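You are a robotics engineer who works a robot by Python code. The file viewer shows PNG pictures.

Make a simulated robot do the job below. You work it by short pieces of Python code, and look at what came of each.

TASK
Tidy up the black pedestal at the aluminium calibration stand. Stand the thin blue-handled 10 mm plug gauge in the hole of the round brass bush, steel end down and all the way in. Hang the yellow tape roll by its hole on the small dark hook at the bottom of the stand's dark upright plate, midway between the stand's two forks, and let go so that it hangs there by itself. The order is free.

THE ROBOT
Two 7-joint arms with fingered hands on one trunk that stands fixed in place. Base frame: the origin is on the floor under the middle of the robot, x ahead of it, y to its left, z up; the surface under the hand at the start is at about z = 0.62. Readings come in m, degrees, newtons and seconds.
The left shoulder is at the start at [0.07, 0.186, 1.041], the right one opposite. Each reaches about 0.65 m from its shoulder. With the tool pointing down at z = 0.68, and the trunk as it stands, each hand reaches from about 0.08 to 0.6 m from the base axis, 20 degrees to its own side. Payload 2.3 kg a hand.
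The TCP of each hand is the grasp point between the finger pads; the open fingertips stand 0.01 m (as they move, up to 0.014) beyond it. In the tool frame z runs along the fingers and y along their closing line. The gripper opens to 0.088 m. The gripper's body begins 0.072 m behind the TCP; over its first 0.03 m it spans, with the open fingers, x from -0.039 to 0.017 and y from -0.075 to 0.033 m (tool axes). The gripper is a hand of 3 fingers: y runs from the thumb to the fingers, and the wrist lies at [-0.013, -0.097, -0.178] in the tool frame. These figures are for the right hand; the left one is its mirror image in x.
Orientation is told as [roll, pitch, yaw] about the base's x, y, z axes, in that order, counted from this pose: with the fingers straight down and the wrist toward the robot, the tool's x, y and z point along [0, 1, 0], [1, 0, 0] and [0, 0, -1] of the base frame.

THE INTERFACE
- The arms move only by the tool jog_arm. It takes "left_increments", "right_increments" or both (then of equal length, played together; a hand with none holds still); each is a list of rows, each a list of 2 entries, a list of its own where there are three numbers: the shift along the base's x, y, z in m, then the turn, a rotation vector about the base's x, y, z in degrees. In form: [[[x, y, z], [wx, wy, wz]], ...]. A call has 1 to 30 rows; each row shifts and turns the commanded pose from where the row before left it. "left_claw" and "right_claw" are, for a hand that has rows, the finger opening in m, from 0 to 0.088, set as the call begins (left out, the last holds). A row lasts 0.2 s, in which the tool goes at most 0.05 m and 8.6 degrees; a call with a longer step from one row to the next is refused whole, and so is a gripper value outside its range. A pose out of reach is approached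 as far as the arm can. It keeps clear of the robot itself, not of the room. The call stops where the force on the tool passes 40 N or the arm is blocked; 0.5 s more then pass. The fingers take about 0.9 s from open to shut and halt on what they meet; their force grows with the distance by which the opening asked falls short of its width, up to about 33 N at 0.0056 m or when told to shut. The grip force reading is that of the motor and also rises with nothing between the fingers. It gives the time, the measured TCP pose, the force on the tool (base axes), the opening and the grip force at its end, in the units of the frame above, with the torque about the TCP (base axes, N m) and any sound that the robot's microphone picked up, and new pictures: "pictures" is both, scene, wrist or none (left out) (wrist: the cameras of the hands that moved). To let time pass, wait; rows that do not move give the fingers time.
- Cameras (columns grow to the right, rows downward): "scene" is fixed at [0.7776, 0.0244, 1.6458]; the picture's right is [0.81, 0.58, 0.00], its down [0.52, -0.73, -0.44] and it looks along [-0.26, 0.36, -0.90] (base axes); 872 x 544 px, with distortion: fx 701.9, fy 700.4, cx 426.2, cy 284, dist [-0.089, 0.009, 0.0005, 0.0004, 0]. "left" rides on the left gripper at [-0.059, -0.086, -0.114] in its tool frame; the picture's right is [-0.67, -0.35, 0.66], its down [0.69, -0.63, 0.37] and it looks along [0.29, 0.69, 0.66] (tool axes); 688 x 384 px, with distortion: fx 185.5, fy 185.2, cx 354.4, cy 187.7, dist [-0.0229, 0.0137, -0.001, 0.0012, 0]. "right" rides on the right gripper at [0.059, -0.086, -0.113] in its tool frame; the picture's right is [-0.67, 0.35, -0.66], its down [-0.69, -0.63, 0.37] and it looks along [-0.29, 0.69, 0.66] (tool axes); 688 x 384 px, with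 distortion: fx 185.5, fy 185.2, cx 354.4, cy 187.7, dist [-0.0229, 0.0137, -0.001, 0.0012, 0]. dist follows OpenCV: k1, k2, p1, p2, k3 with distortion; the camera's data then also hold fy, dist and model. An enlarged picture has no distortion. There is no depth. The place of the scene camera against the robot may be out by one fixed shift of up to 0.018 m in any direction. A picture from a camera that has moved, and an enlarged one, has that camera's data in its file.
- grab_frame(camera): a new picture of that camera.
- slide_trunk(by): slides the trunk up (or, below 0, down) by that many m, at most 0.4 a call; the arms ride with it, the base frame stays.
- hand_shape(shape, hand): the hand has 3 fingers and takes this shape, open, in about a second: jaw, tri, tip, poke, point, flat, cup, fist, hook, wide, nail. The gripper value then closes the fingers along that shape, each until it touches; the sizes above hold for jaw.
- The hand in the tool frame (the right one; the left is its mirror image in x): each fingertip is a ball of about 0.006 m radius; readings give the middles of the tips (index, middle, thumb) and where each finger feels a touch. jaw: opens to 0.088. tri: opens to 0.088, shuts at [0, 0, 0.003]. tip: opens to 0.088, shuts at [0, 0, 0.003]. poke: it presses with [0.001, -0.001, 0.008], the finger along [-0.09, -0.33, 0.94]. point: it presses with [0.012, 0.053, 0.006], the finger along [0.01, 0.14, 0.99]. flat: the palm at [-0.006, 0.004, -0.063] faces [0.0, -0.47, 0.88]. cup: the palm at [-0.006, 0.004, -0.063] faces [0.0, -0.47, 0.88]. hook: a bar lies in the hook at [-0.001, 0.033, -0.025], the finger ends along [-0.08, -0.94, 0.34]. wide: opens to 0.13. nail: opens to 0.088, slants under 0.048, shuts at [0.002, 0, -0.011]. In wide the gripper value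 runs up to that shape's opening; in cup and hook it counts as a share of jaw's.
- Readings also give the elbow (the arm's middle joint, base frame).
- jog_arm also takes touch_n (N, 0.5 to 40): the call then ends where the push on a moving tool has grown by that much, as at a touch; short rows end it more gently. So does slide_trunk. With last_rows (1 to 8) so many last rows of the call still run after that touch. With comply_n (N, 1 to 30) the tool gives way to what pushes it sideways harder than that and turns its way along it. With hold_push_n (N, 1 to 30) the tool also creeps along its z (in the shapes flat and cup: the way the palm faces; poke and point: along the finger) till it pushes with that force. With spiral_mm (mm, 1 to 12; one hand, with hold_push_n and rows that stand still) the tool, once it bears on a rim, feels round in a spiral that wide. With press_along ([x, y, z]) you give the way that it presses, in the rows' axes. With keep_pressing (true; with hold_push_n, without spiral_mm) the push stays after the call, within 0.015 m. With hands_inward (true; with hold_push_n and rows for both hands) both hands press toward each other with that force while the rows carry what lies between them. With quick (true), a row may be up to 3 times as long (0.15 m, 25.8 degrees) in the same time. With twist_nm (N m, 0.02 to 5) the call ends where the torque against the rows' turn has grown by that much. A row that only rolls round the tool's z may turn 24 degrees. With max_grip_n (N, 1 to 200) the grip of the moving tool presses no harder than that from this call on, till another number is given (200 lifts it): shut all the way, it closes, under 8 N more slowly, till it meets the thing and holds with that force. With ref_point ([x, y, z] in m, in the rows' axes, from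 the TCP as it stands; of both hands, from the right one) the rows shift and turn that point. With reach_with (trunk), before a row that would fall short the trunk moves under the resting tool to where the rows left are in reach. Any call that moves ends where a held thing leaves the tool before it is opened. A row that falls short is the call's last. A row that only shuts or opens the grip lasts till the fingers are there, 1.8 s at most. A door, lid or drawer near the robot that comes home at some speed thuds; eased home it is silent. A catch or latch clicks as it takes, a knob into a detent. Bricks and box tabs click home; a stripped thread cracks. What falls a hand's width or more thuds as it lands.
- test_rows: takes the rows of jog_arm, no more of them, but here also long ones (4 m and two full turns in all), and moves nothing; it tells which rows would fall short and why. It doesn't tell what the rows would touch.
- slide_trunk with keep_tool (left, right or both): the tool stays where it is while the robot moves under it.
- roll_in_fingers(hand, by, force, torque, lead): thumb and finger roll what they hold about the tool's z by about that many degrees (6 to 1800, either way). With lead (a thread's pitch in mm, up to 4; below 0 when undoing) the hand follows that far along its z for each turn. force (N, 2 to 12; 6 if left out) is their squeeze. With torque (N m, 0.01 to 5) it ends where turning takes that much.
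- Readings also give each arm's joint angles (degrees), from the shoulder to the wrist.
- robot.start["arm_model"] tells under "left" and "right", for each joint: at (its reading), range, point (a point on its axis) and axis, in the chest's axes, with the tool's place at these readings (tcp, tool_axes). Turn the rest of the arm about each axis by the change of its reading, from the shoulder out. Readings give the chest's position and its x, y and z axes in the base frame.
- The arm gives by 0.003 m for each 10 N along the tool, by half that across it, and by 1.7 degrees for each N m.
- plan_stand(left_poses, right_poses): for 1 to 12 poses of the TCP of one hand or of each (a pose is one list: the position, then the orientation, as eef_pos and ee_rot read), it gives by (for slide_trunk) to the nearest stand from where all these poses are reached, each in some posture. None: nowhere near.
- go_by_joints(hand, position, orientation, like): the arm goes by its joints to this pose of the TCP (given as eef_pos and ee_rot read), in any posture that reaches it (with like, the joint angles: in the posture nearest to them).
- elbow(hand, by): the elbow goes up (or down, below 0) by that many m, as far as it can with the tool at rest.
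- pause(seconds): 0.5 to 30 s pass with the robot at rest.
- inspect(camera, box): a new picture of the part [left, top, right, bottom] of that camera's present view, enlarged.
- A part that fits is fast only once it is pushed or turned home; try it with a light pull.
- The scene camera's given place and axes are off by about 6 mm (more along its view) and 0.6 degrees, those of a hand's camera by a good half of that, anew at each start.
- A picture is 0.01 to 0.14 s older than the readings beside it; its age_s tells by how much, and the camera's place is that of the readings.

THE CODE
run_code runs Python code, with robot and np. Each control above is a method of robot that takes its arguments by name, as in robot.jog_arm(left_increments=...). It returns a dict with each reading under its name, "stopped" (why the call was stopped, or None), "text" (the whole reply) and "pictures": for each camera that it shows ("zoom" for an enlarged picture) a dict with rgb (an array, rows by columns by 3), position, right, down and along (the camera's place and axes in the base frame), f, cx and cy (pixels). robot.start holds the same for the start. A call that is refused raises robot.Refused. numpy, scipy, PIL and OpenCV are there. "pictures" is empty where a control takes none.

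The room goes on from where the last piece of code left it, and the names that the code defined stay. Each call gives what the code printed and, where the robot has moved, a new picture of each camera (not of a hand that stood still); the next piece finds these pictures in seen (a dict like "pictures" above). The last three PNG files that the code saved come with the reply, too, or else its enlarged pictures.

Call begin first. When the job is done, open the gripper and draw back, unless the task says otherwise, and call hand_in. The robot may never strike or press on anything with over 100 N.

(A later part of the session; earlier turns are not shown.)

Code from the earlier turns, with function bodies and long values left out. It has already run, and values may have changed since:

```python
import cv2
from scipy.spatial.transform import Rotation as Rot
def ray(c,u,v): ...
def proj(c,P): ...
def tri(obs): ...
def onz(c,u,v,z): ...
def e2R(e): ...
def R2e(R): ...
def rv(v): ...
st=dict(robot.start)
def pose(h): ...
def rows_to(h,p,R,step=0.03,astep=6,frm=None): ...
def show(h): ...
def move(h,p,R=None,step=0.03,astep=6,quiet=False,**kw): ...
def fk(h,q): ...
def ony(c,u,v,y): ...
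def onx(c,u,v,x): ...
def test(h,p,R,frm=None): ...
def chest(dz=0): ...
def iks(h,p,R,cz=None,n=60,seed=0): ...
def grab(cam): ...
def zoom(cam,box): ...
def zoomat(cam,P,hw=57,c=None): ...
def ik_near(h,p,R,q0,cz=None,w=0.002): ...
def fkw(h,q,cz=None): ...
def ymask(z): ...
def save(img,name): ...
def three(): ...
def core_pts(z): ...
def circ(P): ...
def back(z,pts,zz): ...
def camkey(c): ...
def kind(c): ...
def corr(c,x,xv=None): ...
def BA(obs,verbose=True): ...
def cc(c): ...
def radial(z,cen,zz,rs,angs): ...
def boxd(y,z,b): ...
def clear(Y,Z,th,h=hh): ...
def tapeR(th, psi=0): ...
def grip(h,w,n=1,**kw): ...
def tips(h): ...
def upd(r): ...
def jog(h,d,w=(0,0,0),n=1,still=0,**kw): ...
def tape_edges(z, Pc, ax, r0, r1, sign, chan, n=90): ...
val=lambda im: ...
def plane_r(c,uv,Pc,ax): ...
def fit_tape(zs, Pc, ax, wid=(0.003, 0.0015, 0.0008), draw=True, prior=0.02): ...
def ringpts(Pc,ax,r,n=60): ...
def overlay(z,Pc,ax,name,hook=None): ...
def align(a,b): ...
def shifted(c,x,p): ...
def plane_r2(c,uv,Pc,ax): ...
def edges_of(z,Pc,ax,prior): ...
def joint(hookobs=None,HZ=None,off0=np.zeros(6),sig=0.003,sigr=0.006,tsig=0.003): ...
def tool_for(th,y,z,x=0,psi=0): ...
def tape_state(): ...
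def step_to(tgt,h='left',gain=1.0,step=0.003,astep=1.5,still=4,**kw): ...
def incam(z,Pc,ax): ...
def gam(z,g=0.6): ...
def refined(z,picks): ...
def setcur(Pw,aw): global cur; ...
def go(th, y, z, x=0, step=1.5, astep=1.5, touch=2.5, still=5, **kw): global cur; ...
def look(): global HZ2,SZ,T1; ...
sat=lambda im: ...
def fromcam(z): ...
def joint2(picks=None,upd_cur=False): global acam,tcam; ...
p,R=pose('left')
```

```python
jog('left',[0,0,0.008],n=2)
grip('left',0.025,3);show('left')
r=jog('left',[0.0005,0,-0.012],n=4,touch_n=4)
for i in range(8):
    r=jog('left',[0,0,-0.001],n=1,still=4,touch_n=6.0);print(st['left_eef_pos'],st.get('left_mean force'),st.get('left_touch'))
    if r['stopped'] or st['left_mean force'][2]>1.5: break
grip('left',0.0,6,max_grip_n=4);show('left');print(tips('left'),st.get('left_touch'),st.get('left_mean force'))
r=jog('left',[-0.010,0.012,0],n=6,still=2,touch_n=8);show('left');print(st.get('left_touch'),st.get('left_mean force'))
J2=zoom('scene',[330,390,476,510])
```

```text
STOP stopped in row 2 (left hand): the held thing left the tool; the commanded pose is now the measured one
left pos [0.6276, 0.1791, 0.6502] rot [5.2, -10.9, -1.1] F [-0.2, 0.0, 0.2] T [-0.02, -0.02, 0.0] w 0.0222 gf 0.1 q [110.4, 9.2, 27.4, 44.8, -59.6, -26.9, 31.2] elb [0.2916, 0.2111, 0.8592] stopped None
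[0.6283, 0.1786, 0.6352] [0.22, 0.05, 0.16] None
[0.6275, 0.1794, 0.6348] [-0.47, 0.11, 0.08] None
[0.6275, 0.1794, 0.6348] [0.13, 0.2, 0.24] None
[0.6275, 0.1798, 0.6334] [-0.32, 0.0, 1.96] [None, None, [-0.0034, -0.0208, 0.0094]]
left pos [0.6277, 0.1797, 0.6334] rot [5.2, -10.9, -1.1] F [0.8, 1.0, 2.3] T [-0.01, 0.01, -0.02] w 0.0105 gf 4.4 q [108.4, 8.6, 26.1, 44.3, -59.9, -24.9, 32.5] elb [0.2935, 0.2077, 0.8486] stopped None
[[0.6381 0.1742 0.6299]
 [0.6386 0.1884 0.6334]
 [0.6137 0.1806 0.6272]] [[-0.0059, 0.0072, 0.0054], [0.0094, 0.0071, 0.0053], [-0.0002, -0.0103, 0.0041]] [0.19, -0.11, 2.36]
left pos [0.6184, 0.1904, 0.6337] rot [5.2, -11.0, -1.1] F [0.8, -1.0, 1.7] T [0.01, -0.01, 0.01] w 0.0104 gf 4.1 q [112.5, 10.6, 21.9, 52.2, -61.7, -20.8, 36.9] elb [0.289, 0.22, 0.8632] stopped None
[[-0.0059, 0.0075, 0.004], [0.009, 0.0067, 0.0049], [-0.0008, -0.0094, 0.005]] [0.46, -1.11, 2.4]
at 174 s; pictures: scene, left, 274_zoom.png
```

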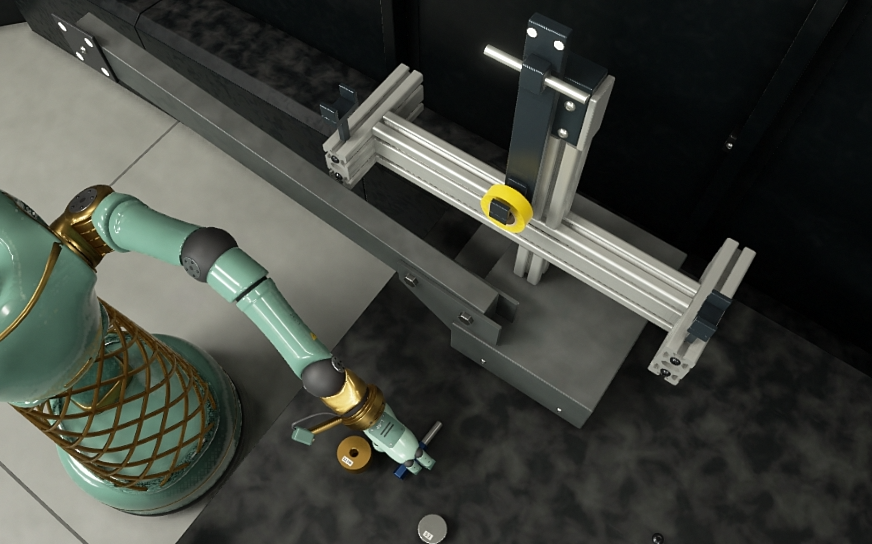

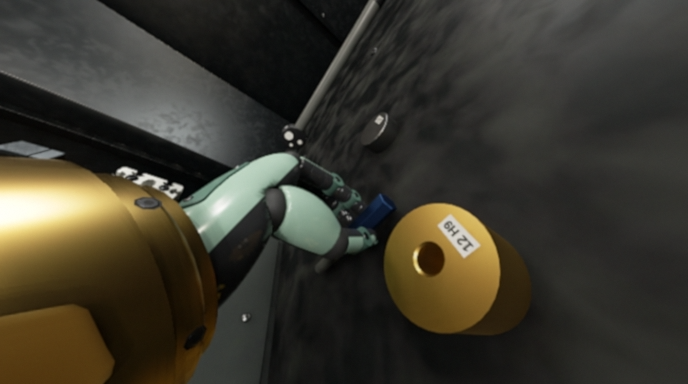

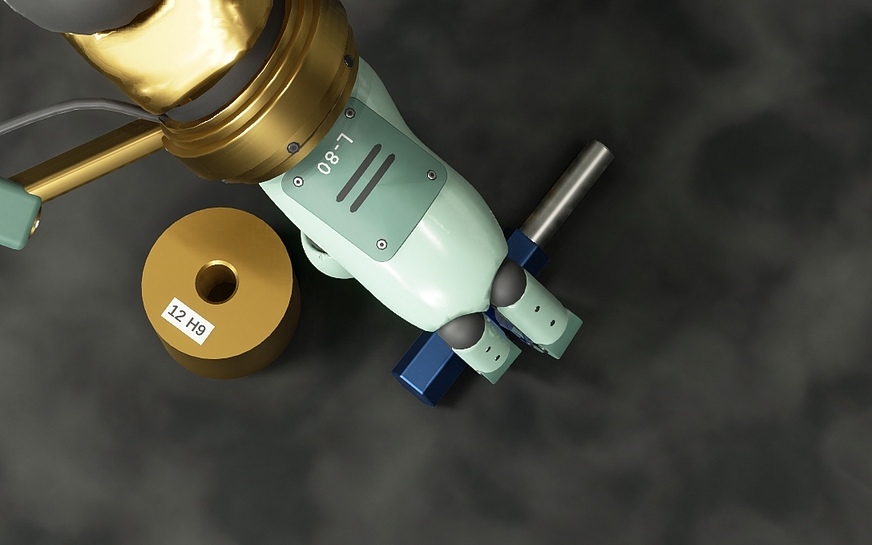

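```python
for d in [(-0.012,0.02,0),(-0.02,0.02,0),(-0.025,0.01,0)]:
    r=jog('left',d,n=8,still=2,touch_n=8);print(st['left_eef_pos'],st['left_gripper_width'],st.get('left_touch'),st.get('left_mean force'),st['left_elbow'])
    if r['stopped'] or not st.get('left_touch'): break
grip('left',0.026,3)
jog('left',[0,0,0.012],n=3)
jog('left',[-0.01,-0.01,0.05],n=4);show('left')
J2=zoom('scene',[320,330,496,490])
p,R=pose('left')
J1=zoomat('left',[p[0]+0.01,p[1]+0.025,0.627],75)
```

```text
[0.6055, 0.212, 0.634] 0.0105 [[-0.0063, 0.0069, 0.005], [0.0086, 0.0071, 0.0052], [0.0002, -0.0095, 0.0046]] [0.77, -0.48, 2.8] [0.2806, 0.2307, 0.8781]
[0.5874, 0.2318, 0.6341] 0.0105 [[-0.0055, 0.0074, 0.0053], [0.0088, 0.0075, 0.0052], [0.0002, -0.0098, 0.0046]] [0.35, -0.38, 1.94] [0.2656, 0.2369, 0.9003]
[0.5595, 0.2408, 0.6353] 0.0105 [[-0.0057, 0.0073, 0.0049], [0.0082, 0.0073, 0.0048], [0.0001, -0.0101, 0.0049]] [0.68, -0.4, 2.29] [0.2611, 0.2112, 0.9222]
left pos [0.5499, 0.2314, 0.6931] rot [5.1, -11.0, -1.0] F [0.2, 0.7, 0.1] T [-0.02, 0.02, -0.01] w 0.0272 gf 0.0 q [139.7, 16.6, 8.2, 85.5, -67.8, -12.7, 47.0] elb [0.2288, 0.2482, 0.9489] stopped None
at 185 s; pictures: scene, left, 282_zoom.png, 284_zoom.png
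```

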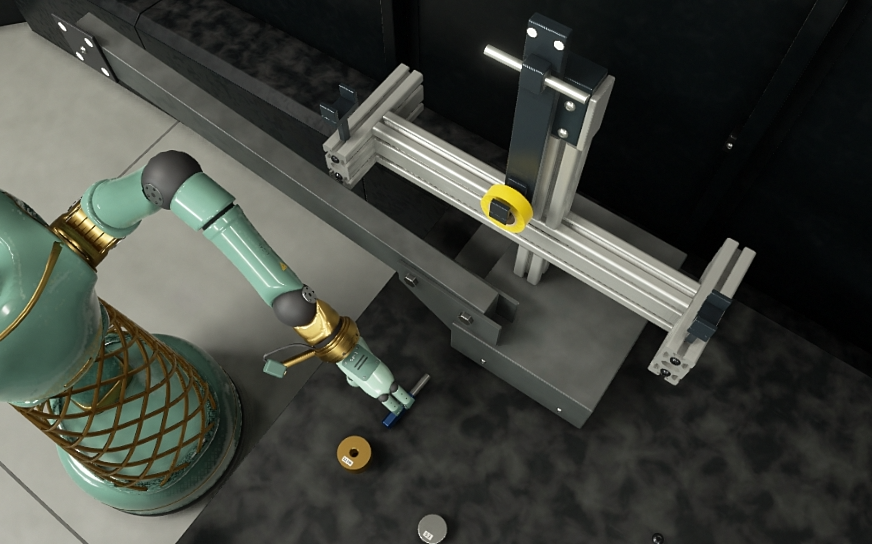

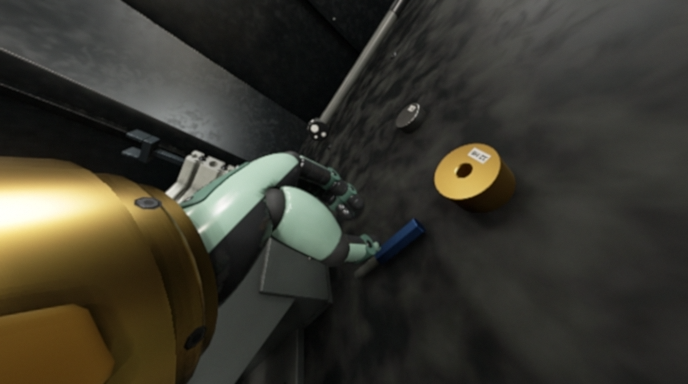

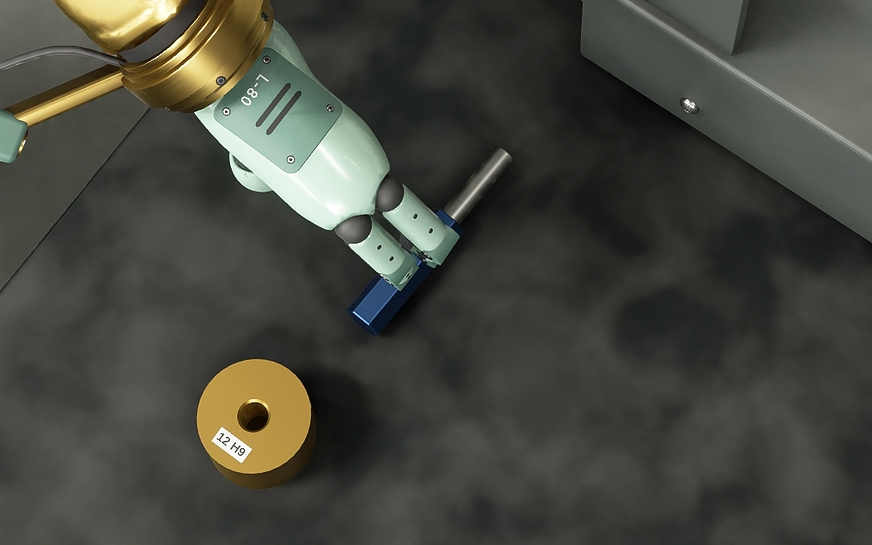

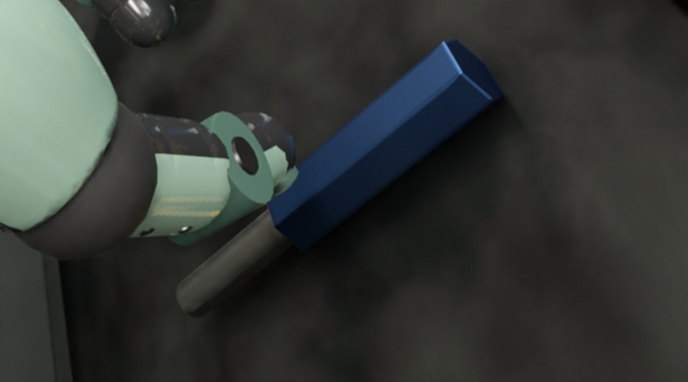

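```python
cj=cc(J1)
FB,NB,NF,MB,MF=onz(cj,445,41,0.6344),onz(cj,462,71,0.6344),onz(cj,277,226,0.6344),onz(cj,493,100,0.6272),onz(cj,301,250,0.6272)
print(FB,NB,NF,MB,MF,onz(cj,187,303,0.6272))
cs=cc(J2);print(onz(cs,505,153,0.630),onz(cs,454,220,0.630),onz(cs,359,320,0.6344))
upd(robot.slide_trunk(by=0.03))
Rq=e2R([0,0,-5])
r=test('left',[0.558,0.24,0.70],Rq)
move('left',[0.558,0.24,0.70],Rq,step=0.01,astep=3)
for w in [0.024,0.012]:
    grip('left',w,3);print('jaw',w,st['left_gripper_width'],st['left_fingertips'])
upd(robot.hand_shape(shape='nail',hand='left'));print(st['left_gripper_width'],st['left_fingertips'])
for w in [0.026,0.014]:
    grip('left',w,3);print('nail',w,st['left_gripper_width'],st['left_fingertips'])
p,R=pose('left');J1=zoomat('left',p,80)
```

```text
[0.5636 0.2115 0.6344] [0.555  0.2122 0.6344] [0.5582 0.2716 0.6344] [0.55   0.2126 0.6272] [0.5542 0.2727 0.6272] [0.5653 0.3134 0.6272]
[0.5635 0.311  0.63  ] [0.5631 0.2726 0.63  ] [0.5569 0.2115 0.6344]
every row is in reach
left fingertips at the last pose, as now bent (base frame): [[0.576, 0.235, 0.698], [0.579, 0.249, 0.698], [0.539, 0.243, 0.699]]
left pos [0.5581, 0.2412, 0.7014] rot [0.1, 0.3, -4.8] F [-0.6, 0.5, 0.5] T [-0.01, 0.03, 0.01] w 0.0272 gf 0.0 q [123.1, 29.6, 33.7, 61.9, -52.3, -38.4, 10.7] elb [0.2566, 0.2901, 0.9212] stopped None
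jaw 0.024 0.0225 [[-0.0061, 0.0186, 0.0038], [0.0095, 0.0177, 0.0027], [0.0006, -0.0191, 0.0028]]
jaw 0.012 0.0107 [[-0.0055, 0.012, 0.0041], [0.009, 0.0126, 0.0025], [0.0004, -0.0122, 0.0037]]
0.0768 [[0.0002, 0.0474, 0.0025], [0.0067, -0.0023, -0.0356], [-0.001, -0.0486, 0.0018]]
nail 0.026 0.0265 [[-0.0016, 0.0193, -0.0118], [0.0094, -0.002, -0.0393], [-0.0008, -0.02, -0.011]]
nail 0.014 0.0151 [[-0.0021, 0.0136, -0.0113], [0.0083, -0.0032, -0.0406], [-0.0024, -0.0147, -0.0121]]
at 194 s; pictures: scene, right, left, 295_zoom.png
```

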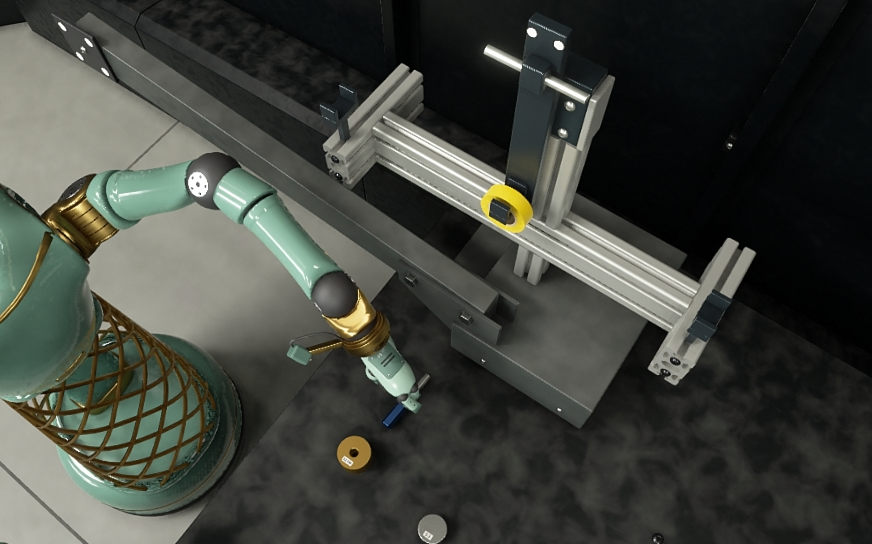

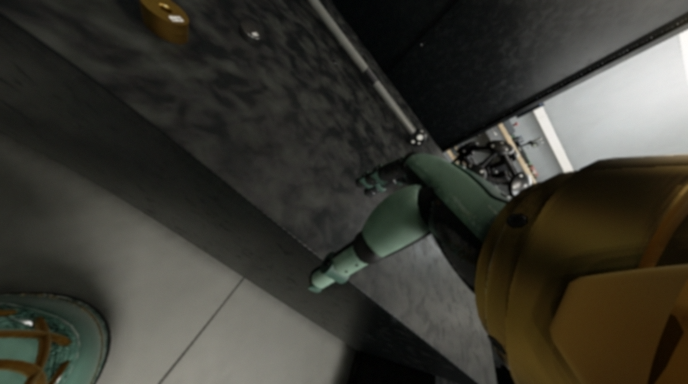

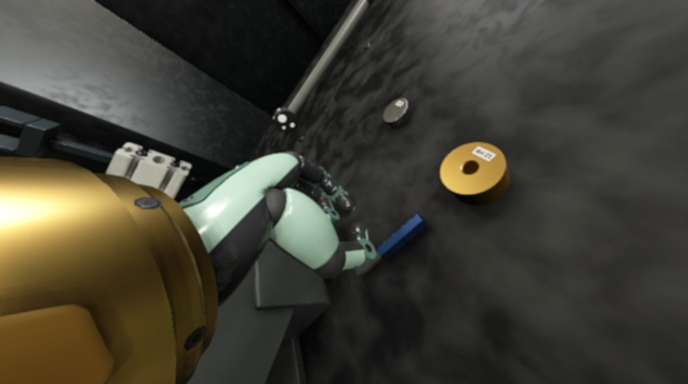

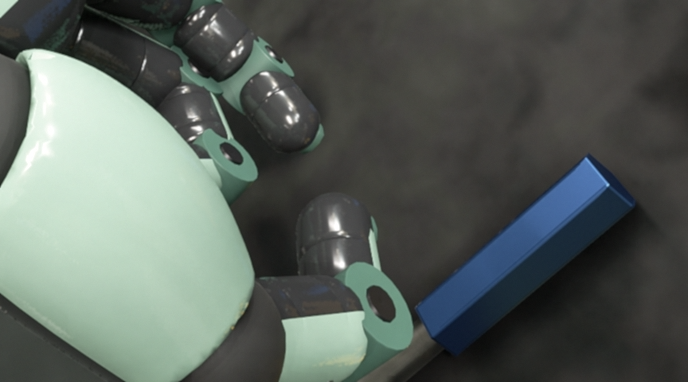

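```python
upd(robot.hand_shape(shape='jaw',hand='left'))
grip('left',0.025,3)
Rq=e2R([4,0,-3])
move('left',[0.561,0.243,0.655],Rq,step=0.008,astep=3,touch_n=4)
move('left',[0.561,0.243,0.637],Rq,step=0.003,astep=3,touch_n=4)
for i in range(10):
    r=jog('left',[0,0,-0.001],n=1,still=4,touch_n=7.0);print(st['left_eef_pos'],st.get('left_mean force'),st.get('left_touch'))
    if r['stopped'] or st['left_mean force'][2]>3.0: break
print(tips('left'));show('left')
p,R=pose('left');J1=zoomat('left',p,70)
```

```text
left pos [0.5617, 0.2439, 0.6552] rot [3.9, -0.3, -3.2] F [-0.3, 1.1, -0.4] T [-0.01, 0.0, 0.03] w 0.025 gf 0.0 q [120.1, 25.7, 25.8, 65.7, -56.8, -28.0, 19.6] elb [0.2637, 0.2751, 0.9126] stopped None
left pos [0.5611, 0.2425, 0.6363] rot [4.3, 0.1, -3.2] F [0.3, 0.8, -0.3] T [0.03, 0.03, 0.0] w 0.025 gf 0.1 q [117.5, 24.4, 24.5, 65.1, -57.1, -25.6, 21.0] elb [0.2662, 0.2706, 0.9026] stopped None
[0.562, 0.2432, 0.6338] [0.03, 0.0, -0.26] None
[0.5608, 0.2429, 0.634] [-0.22, 0.1, -0.02] None
[0.5611, 0.2433, 0.6338] [0.09, 0.14, -0.05] None
[0.5615, 0.2421, 0.633] [0.14, 0.1, -0.01] None
[0.5616, 0.2419, 0.6322] [-0.22, 0.23, -0.1] None
[0.5613, 0.2427, 0.6303] [0.4, 0.0, 0.52] [[-0.0084, 0.0185, 0.0097], None, None]
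[0.5616, 0.2426, 0.6307] [0.3, -0.06, 3.48] [[-0.0082, 0.0183, 0.01], None, None]
[[0.5794 0.2367 0.6266]
 [0.5813 0.2508 0.6283]
 [0.5424 0.244  0.6281]]
left pos [0.5616, 0.2426, 0.6307] rot [4.1, -0.2, -3.3] F [-0.8, -0.2, 3.0] T [-0.02, -0.06, 0.01] w 0.0235 gf 0.0 q [116.4, 24.1, 24.2, 64.7, -57.1, -24.5, 21.2] elb [0.2696, 0.2707, 0.9001] stopped None
at 209 s; pictures: scene, left, 309_zoom.png
```

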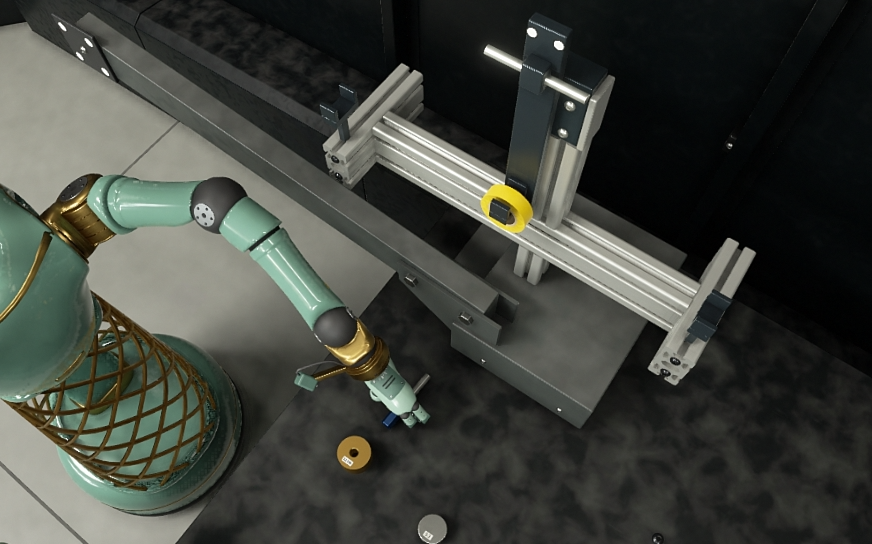

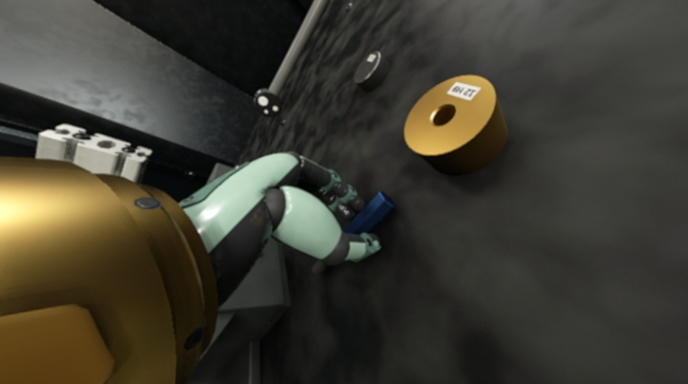

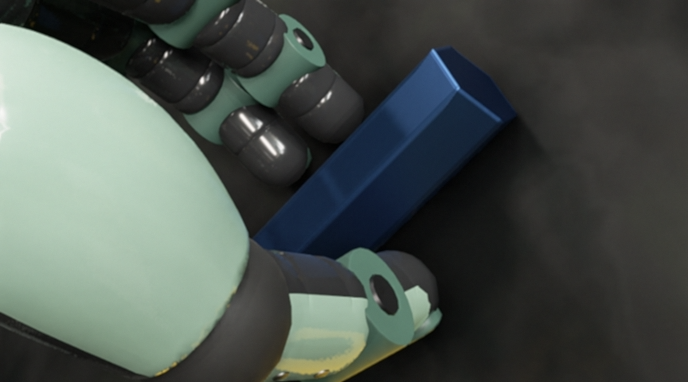

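```python
jog('left',[0,0,0.0005],[-5,-1,0],n=5,still=4,touch_n=8);print(st['left_eef_pos'],st['left_ee_rot'],st.get('left_mean force'),st.get('left_touch'))
grip('left',0.019,4);print(st['left_eef_pos'],st.get('left_mean force'),st.get('left_touch'))
for i in range(6):
    if st['left_mean force'][2]>3.0: break
    r=jog('left',[0,0,-0.0007],n=1,still=4,touch_n=7.0);print(st['left_eef_pos'],st.get('left_mean force'),st.get('left_touch'))
    if r['stopped']: break
grip('left',0.0,7,max_grip_n=7);show('left');print(tips('left'),st['left_fingertips'],st.get('left_touch'),st.get('left_mean force'))
p,R=pose('left');J1=zoomat('left',p,70)
```

```text
[0.5608, 0.243, 0.6301] [-1.0, -0.9, -3.2] [0.02, 0.11, 1.33] [None, None, [-0.0029, -0.0213, 0.01]]
[0.5609, 0.243, 0.6301] [0.05, 0.12, 0.29] [[-0.0048, 0.0087, 0.0028], None, [0.0008, -0.0091, 0.0021]]
[0.56, 0.2423, 0.6301] [0.34, 0.14, 2.24] [[-0.0046, 0.0089, 0.0016], None, [-0.0014, -0.0153, 0.0059]]
[0.5603, 0.242, 0.6301] [-0.16, 1.05, 3.7] [[-0.0054, 0.0105, 0.0049], None, [-0.0023, -0.0156, 0.0084]]
left pos [0.5596, 0.2431, 0.6288] rot [-1.0, -0.8, -3.2] F [-0.5, -0.1, 4.3] T [-0.01, 0.06, -0.07] w 0.0151 gf 7.4 q [114.9, 28.7, 28.7, 64.6, -54.5, -24.3, 16.5] elb [0.2633, 0.2871, 0.891] stopped None
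[[0.5709 0.2369 0.626 ]
 [0.5738 0.2522 0.6255]
 [0.5463 0.2435 0.6271]] [[-0.0055, 0.0116, 0.0031], [0.0099, 0.0136, 0.0033], [-0.0003, -0.0133, 0.0015]] [[-0.0048, 0.0079, 0.0024], [0.0091, 0.0088, 0.0012], [-0.0016, -0.0116, 0.0055]] [-0.84, 0.88, 3.65]
at 218 s; pictures: scene, left, 317_zoom.png
```

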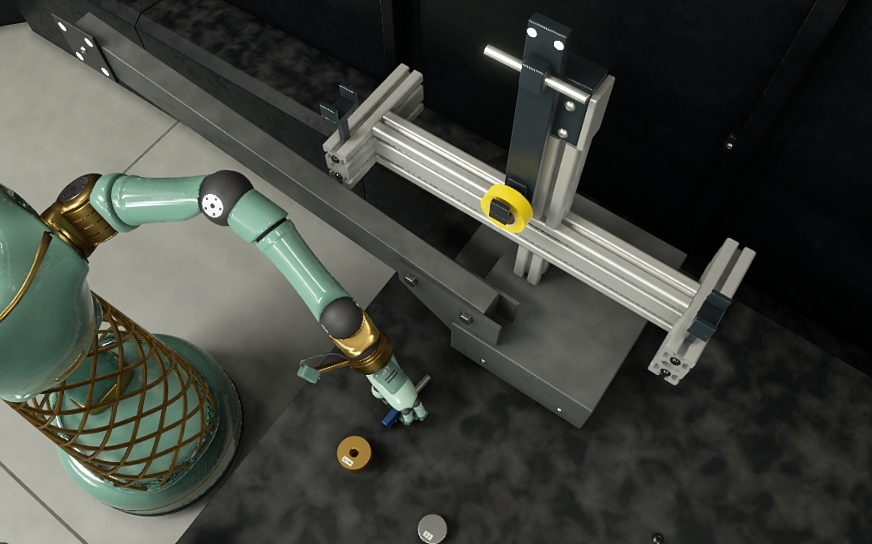

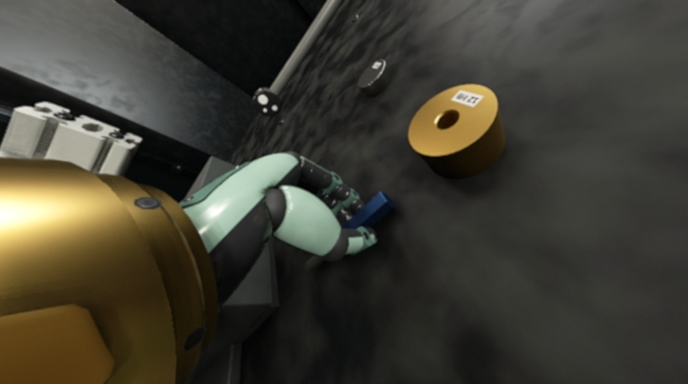

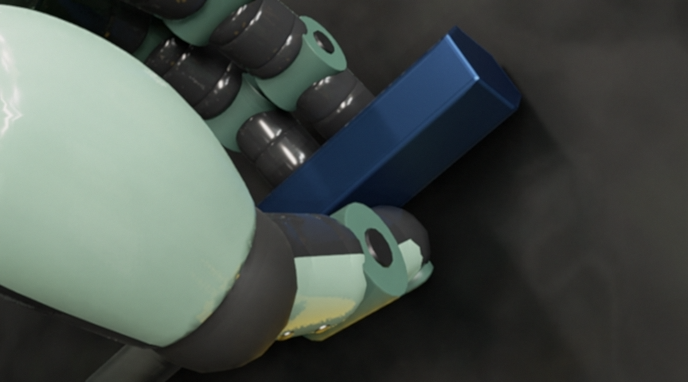

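```python
pG,RG=pose('left')
r=jog('left',[0,0,0.012],n=6,still=4);show('left');print(st['left_fingertips'],st.get('left_touch'),st.get('left_mean force'))
p,R=pose('left')
J1=zoomat('left',p+R@[0.012,0,0.003],95)
upd(robot.pause(seconds=2));print(st['left_gripper_width'],st.get('left_touch'),st.get('left_mean force'))
J1b=zoomat('left',p+R@[0.012,0,0.003],95)
J2=zoom('scene',[335,350,481,441])
```

```text
left pos [0.5599, 0.243, 0.6412] rot [-1.0, -0.9, -3.2] F [-0.1, -0.2, -0.2] T [0.03, 0.0, -0.06] w 0.0152 gf 6.9 q [117.0, 29.1, 28.7, 65.3, -54.2, -25.7, 16.2] elb [0.2642, 0.2871, 0.8984] stopped None
[[-0.0047, 0.0111, 0.0034], [0.0099, 0.0136, 0.0033], [-0.0003, -0.0133, 0.0015]] [[-0.0049, 0.0074, 0.0016], [0.0094, 0.0082, 0.0006], [0.0005, -0.0092, 0.003]] [-0.2, -0.02, -0.6]
0.0152 [[-0.0048, 0.0079, 0.0018], [0.0091, 0.0082, 0.0015], [-0.0002, -0.0089, 0.0031]] [-0.04, -0.02, -0.54]
at 222 s; pictures: scene, left, 321_zoom.png, 324_zoom.png, 325_zoom.png
```

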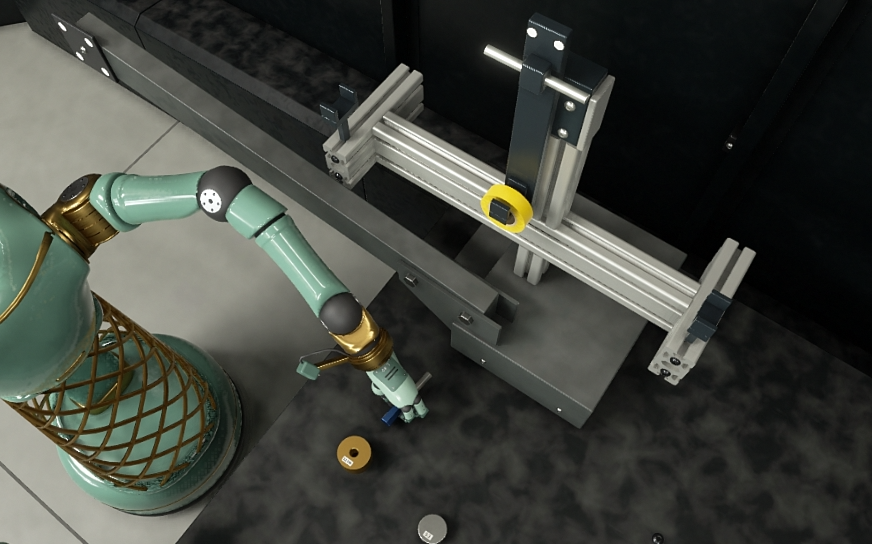

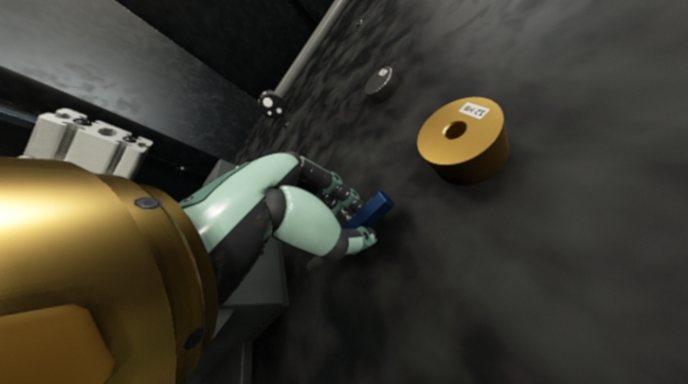

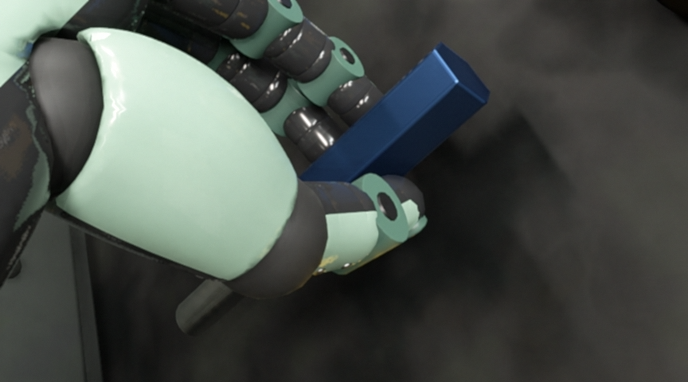

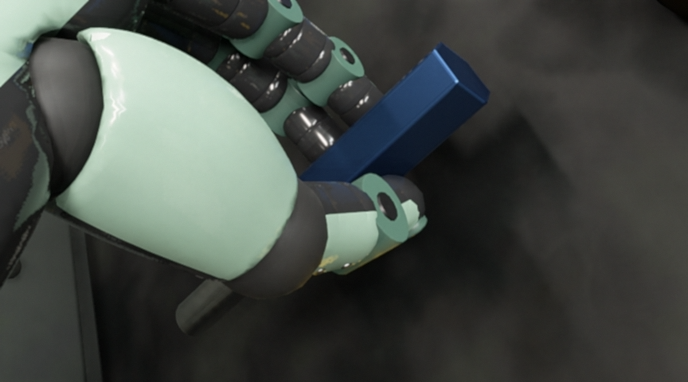

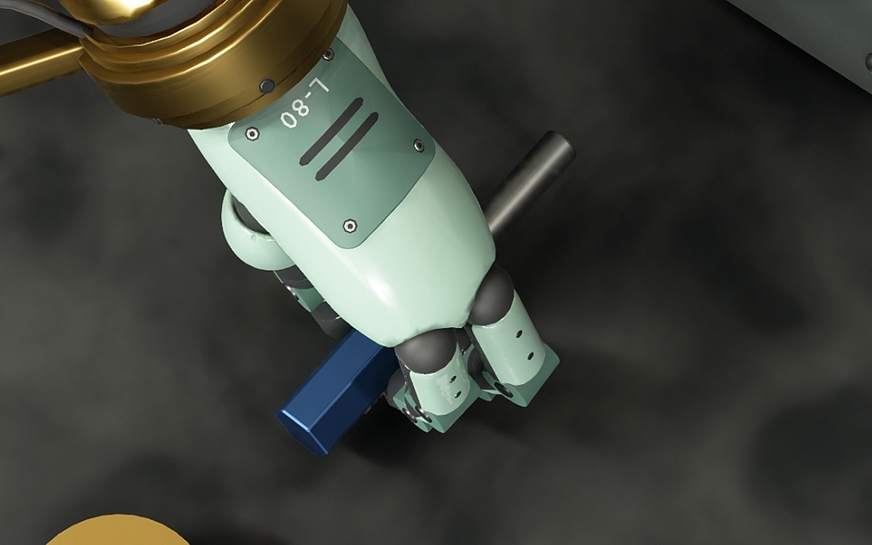

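```python
r=jog('left',[-0.005,-0.015,0.07],n=9);show('left')
upd(robot.slide_trunk(by=0.04));show('left');print(st['chest position'])
BC=np.array([0.5495,0.1506,0.6518])
for psi in [55,70,85]:
    print(psi);r=test('left',[0.55,0.17,0.76],[-90,0,psi])
    q,e=ik_near('left',[0.55,0.15,0.69],[-90,0,psi],[87,30,40,92,-30,66,49]);print(q.round(),e,fkw('left',q)[2][3])
```

```text
left pos [0.5563, 0.2278, 0.7106] rot [-1.0, -0.9, -3.2] F [-0.1, -0.4, -0.6] T [-0.03, -0.03, -0.02] w 0.0152 gf 7.2 q [126.1, 28.7, 32.2, 66.8, -55.0, -36.0, 18.1] elb [0.2484, 0.2844, 0.9324] stopped None
left pos [0.5551, 0.2271, 0.7502] rot [-1.0, -0.9, -3.2] F [-0.3, -0.2, -0.6] T [-0.01, -0.01, -0.03] w 0.0152 gf 6.8 q [126.2, 28.9, 32.5, 66.9, -55.5, -36.3, 18.3] elb [0.2475, 0.2865, 0.9705] stopped None
[0.0048, 0.0008, 0.8645]
55
every row is in reach
left fingertips at the last pose, as now bent (base frame): [[0.559, 0.177, 0.766], [0.56, 0.179, 0.752], [0.544, 0.158, 0.761]]
[ 86.  32.  44.  93. -25.  76.  49.] 0.00022763776042740688 [0.2718 0.2929 0.8346]
70
every row is in reach
left fingertips at the last pose, as now bent (base frame): [[0.556, 0.179, 0.766], [0.557, 0.181, 0.752], [0.547, 0.157, 0.761]]
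[ 82.  24.  51.  91. -10.  90.  42.] 0.0006713047039642261 [0.283  0.2621 0.8203]
85
every row is in reach
left fingertips at the last pose, as now bent (base frame): [[0.555, 0.181, 0.766], [0.555, 0.183, 0.752], [0.552, 0.157, 0.762]]
[ 77.  14.  59.  80.  -0. 101.  36.] 0.0009714412694447753 [0.289  0.2231 0.8026]
at 225 s; pictures: scene, right, left
```

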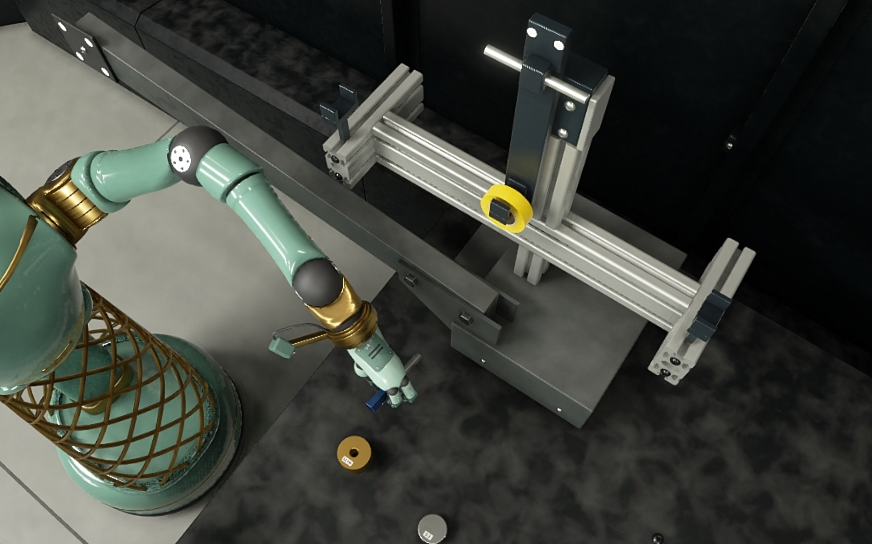

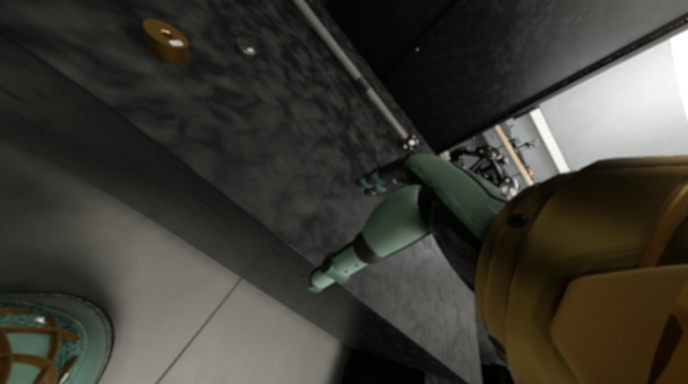

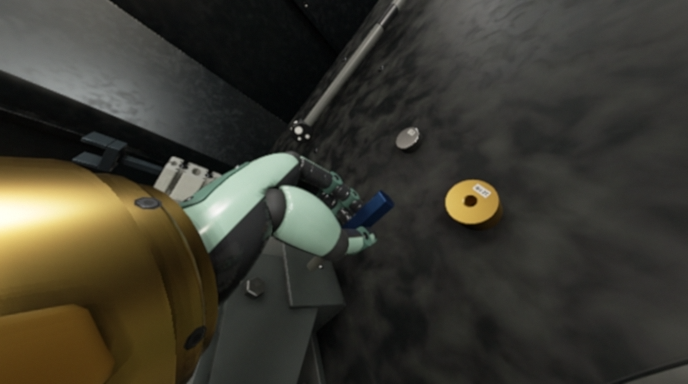

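```python
p0,Rs=pose('left');Rt=e2R([-90,0,65]);pt=np.array([0.55,0.17,0.765])
wv=Rot.from_matrix(Rt@Rs.T).as_rotvec()
GV=[]
def gview():
    p,R=pose('left');z=zoomat('scene',p+R@[0.018,0,0],73);c=grab('left');GV.append((z,p,R,c))
gview()
for k in range(1,5):
    r=move('left',p0+(pt-p0)*k/4,Rot.from_rotvec(wv*k/4).as_matrix()@Rs,step=0.01,astep=2.5);print(st.get('left_touch'))
    gview()
    if r['stopped'] or st['left_elbow'][1]>0.325: break
save(gam(GV[1][0],0.7),'o1.png');save(gam(GV[2][0],0.7),'o2.png');save(gam(GV[-1][0],0.7),'o3.png')
```

```text
left pos [0.5551, 0.2119, 0.755] rot [-21.8, -11.3, 12.7] F [0.5, 0.4, -0.4] T [-0.03, 0.01, 0.01] w 0.0139 gf 6.6 q [137.0, 25.5, 10.1, 87.6, -55.9, -1.3, 51.5] elb [0.2304, 0.2805, 1.0024] stopped None
[[-0.0043, 0.0078, 0.0026], [0.0094, 0.0083, 0.0014], [0.0, -0.0095, 0.003]]
left pos [0.5518, 0.2006, 0.7556] rot [-45.8, -15.0, 31.2] F [-0.6, -0.4, -0.4] T [0.02, 0.01, 0.03] w 0.0135 gf 7.1 q [136.0, 14.3, -4.4, 103.0, -27.7, 36.1, 56.8] elb [0.2394, 0.2445, 1.0093] stopped None
[[-0.0033, 0.0077, 0.0029], [0.0099, 0.008, 0.0012], [0.0003, -0.0096, 0.0036]]
left pos [0.5513, 0.1827, 0.7617] rot [-69.0, -10.6, 49.6] F [0.7, -0.5, -0.7] T [-0.01, 0.01, -0.02] w 0.0126 gf 6.6 q [128.0, 14.5, 4.1, 109.8, -7.1, 61.2, 58.6] elb [0.2578, 0.242, 0.9852] stopped None
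[[-0.0037, 0.0075, 0.0026], [0.0104, 0.0078, 0.0025], [0.0012, -0.0088, 0.003]]
left pos [0.5506, 0.1689, 0.7657] rot [-90.2, 0.0, 64.6] F [-0.2, -0.2, -1.1] T [-0.01, -0.01, -0.04] w 0.0141 gf 7.3 q [115.1, 12.8, 18.1, 107.1, 7.4, 84.1, 67.5] elb [0.2831, 0.2296, 0.9447] stopped None
[[-0.0034, 0.0085, 0.0018], [0.0098, 0.0089, 0.0015], [-0.0002, -0.0081, 0.0027]]
at 236 s; pictures: scene, left, o1.png, o2.png, o3.png
```

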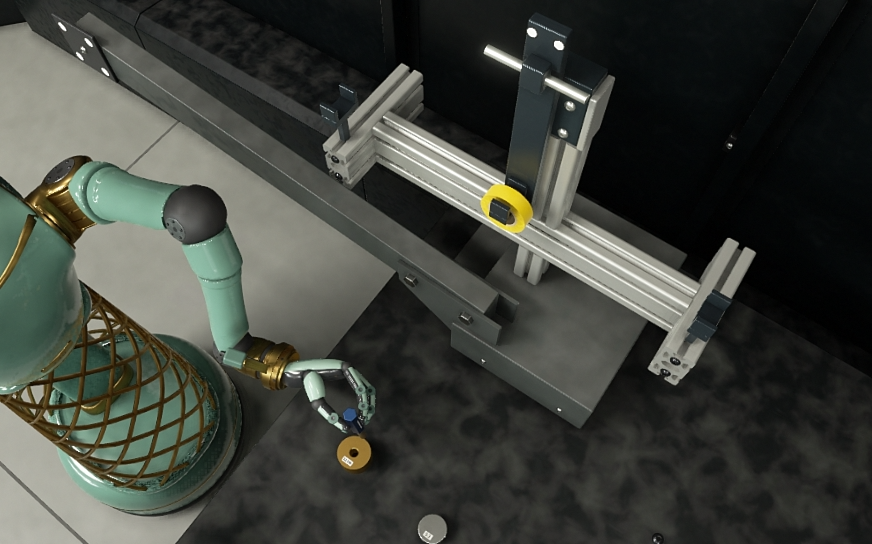

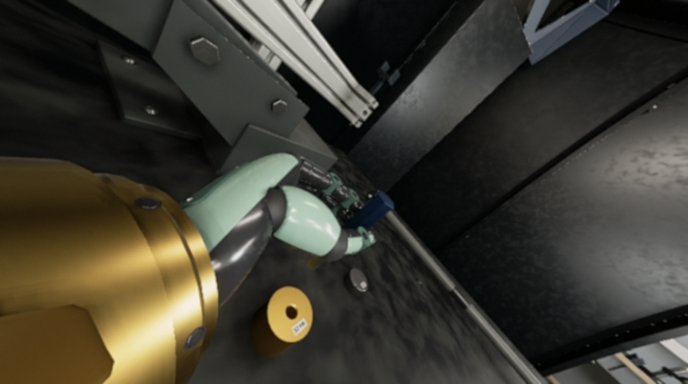

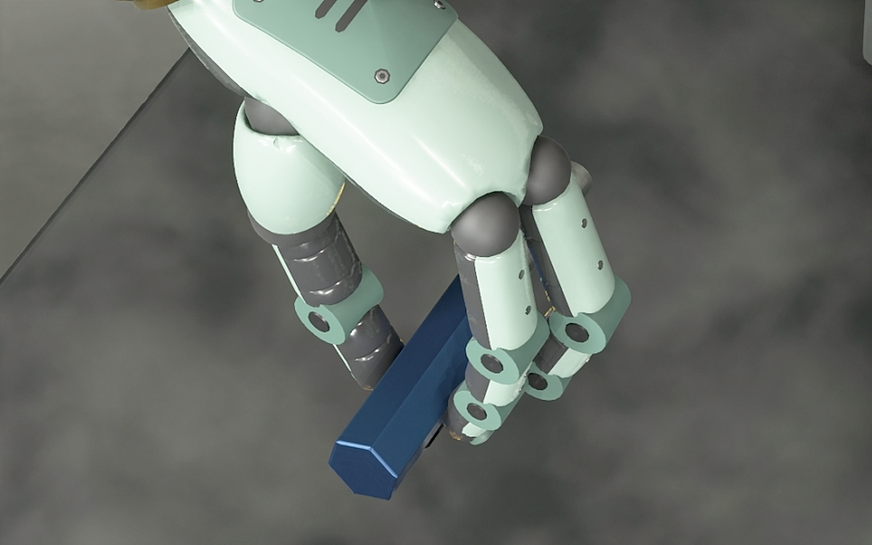

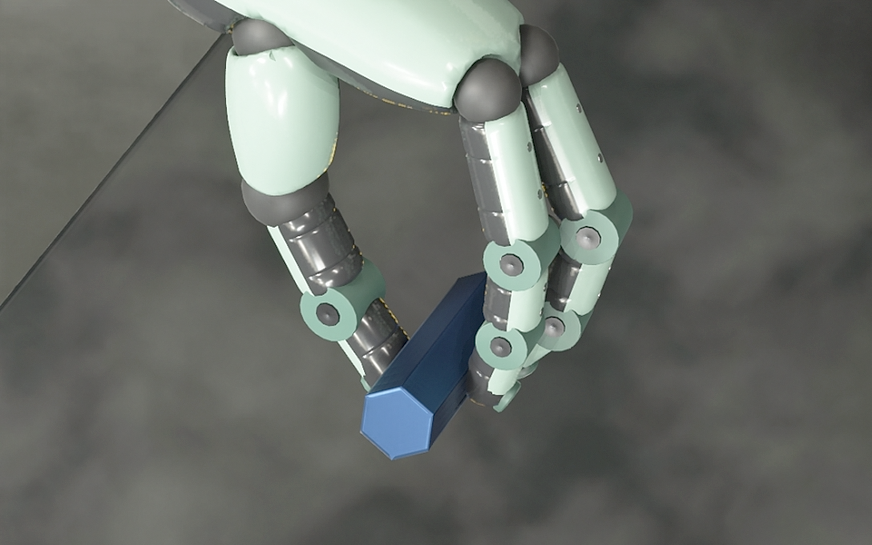

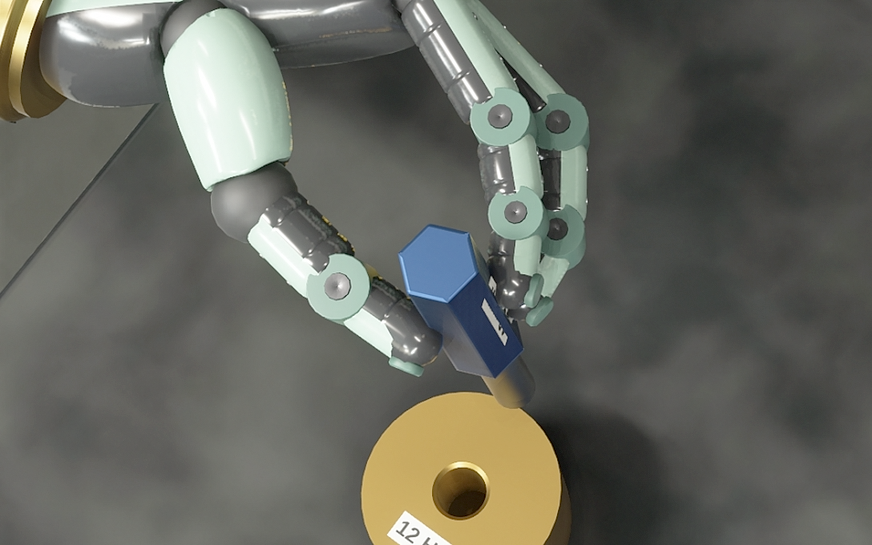

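```python
move('left',[0.5475,0.149,0.742],None,step=0.006,touch_n=3)
def glook():
    global GS,GH,GH2
    p,R=pose('left');c=grab('left')
    GS=zoomat('scene',p+R@[0.03,0,0],73)
    GH=zoomat('left',p+R@[-0.015,0,0.002],57,c)
    GH2=zoomat('left',(p+R@[0.07,0,0.002]+BC)/2,57,c)
    # enlarge the scene zoom twice about the gauge for picking
    global GSo
    u,v=proj(cc(GS),p+R@[0.035,0,0]);GSo=(int(u)-190,int(np.clip(v-136,0,545-272)))
    im=gam(GS,0.65)[GSo[1]:GSo[1]+272,GSo[0]:GSo[0]+380]
    save(cv2.resize(im,None,fx=2,fy=2,interpolation=cv2.INTER_CUBIC),'o1.png');save(gam(GH,0.55),'o2.png');save(gam(GH2,0.55),'o3.png')
    print('GSo',GSo)
glook()
```

```text
left pos [0.5476, 0.1483, 0.7408] rot [-90.2, -0.1, 64.6] F [0.0, 0.1, -0.4] T [0.0, 0.01, -0.01] w 0.0145 gf 6.9 q [108.9, 9.3, 20.2, 103.4, 8.9, 87.4, 67.3] elb [0.2933, 0.2158, 0.9201] stopped None
GSo (282, 197)
at 237 s; pictures: scene, left, o1.png, o2.png, o3.png
```

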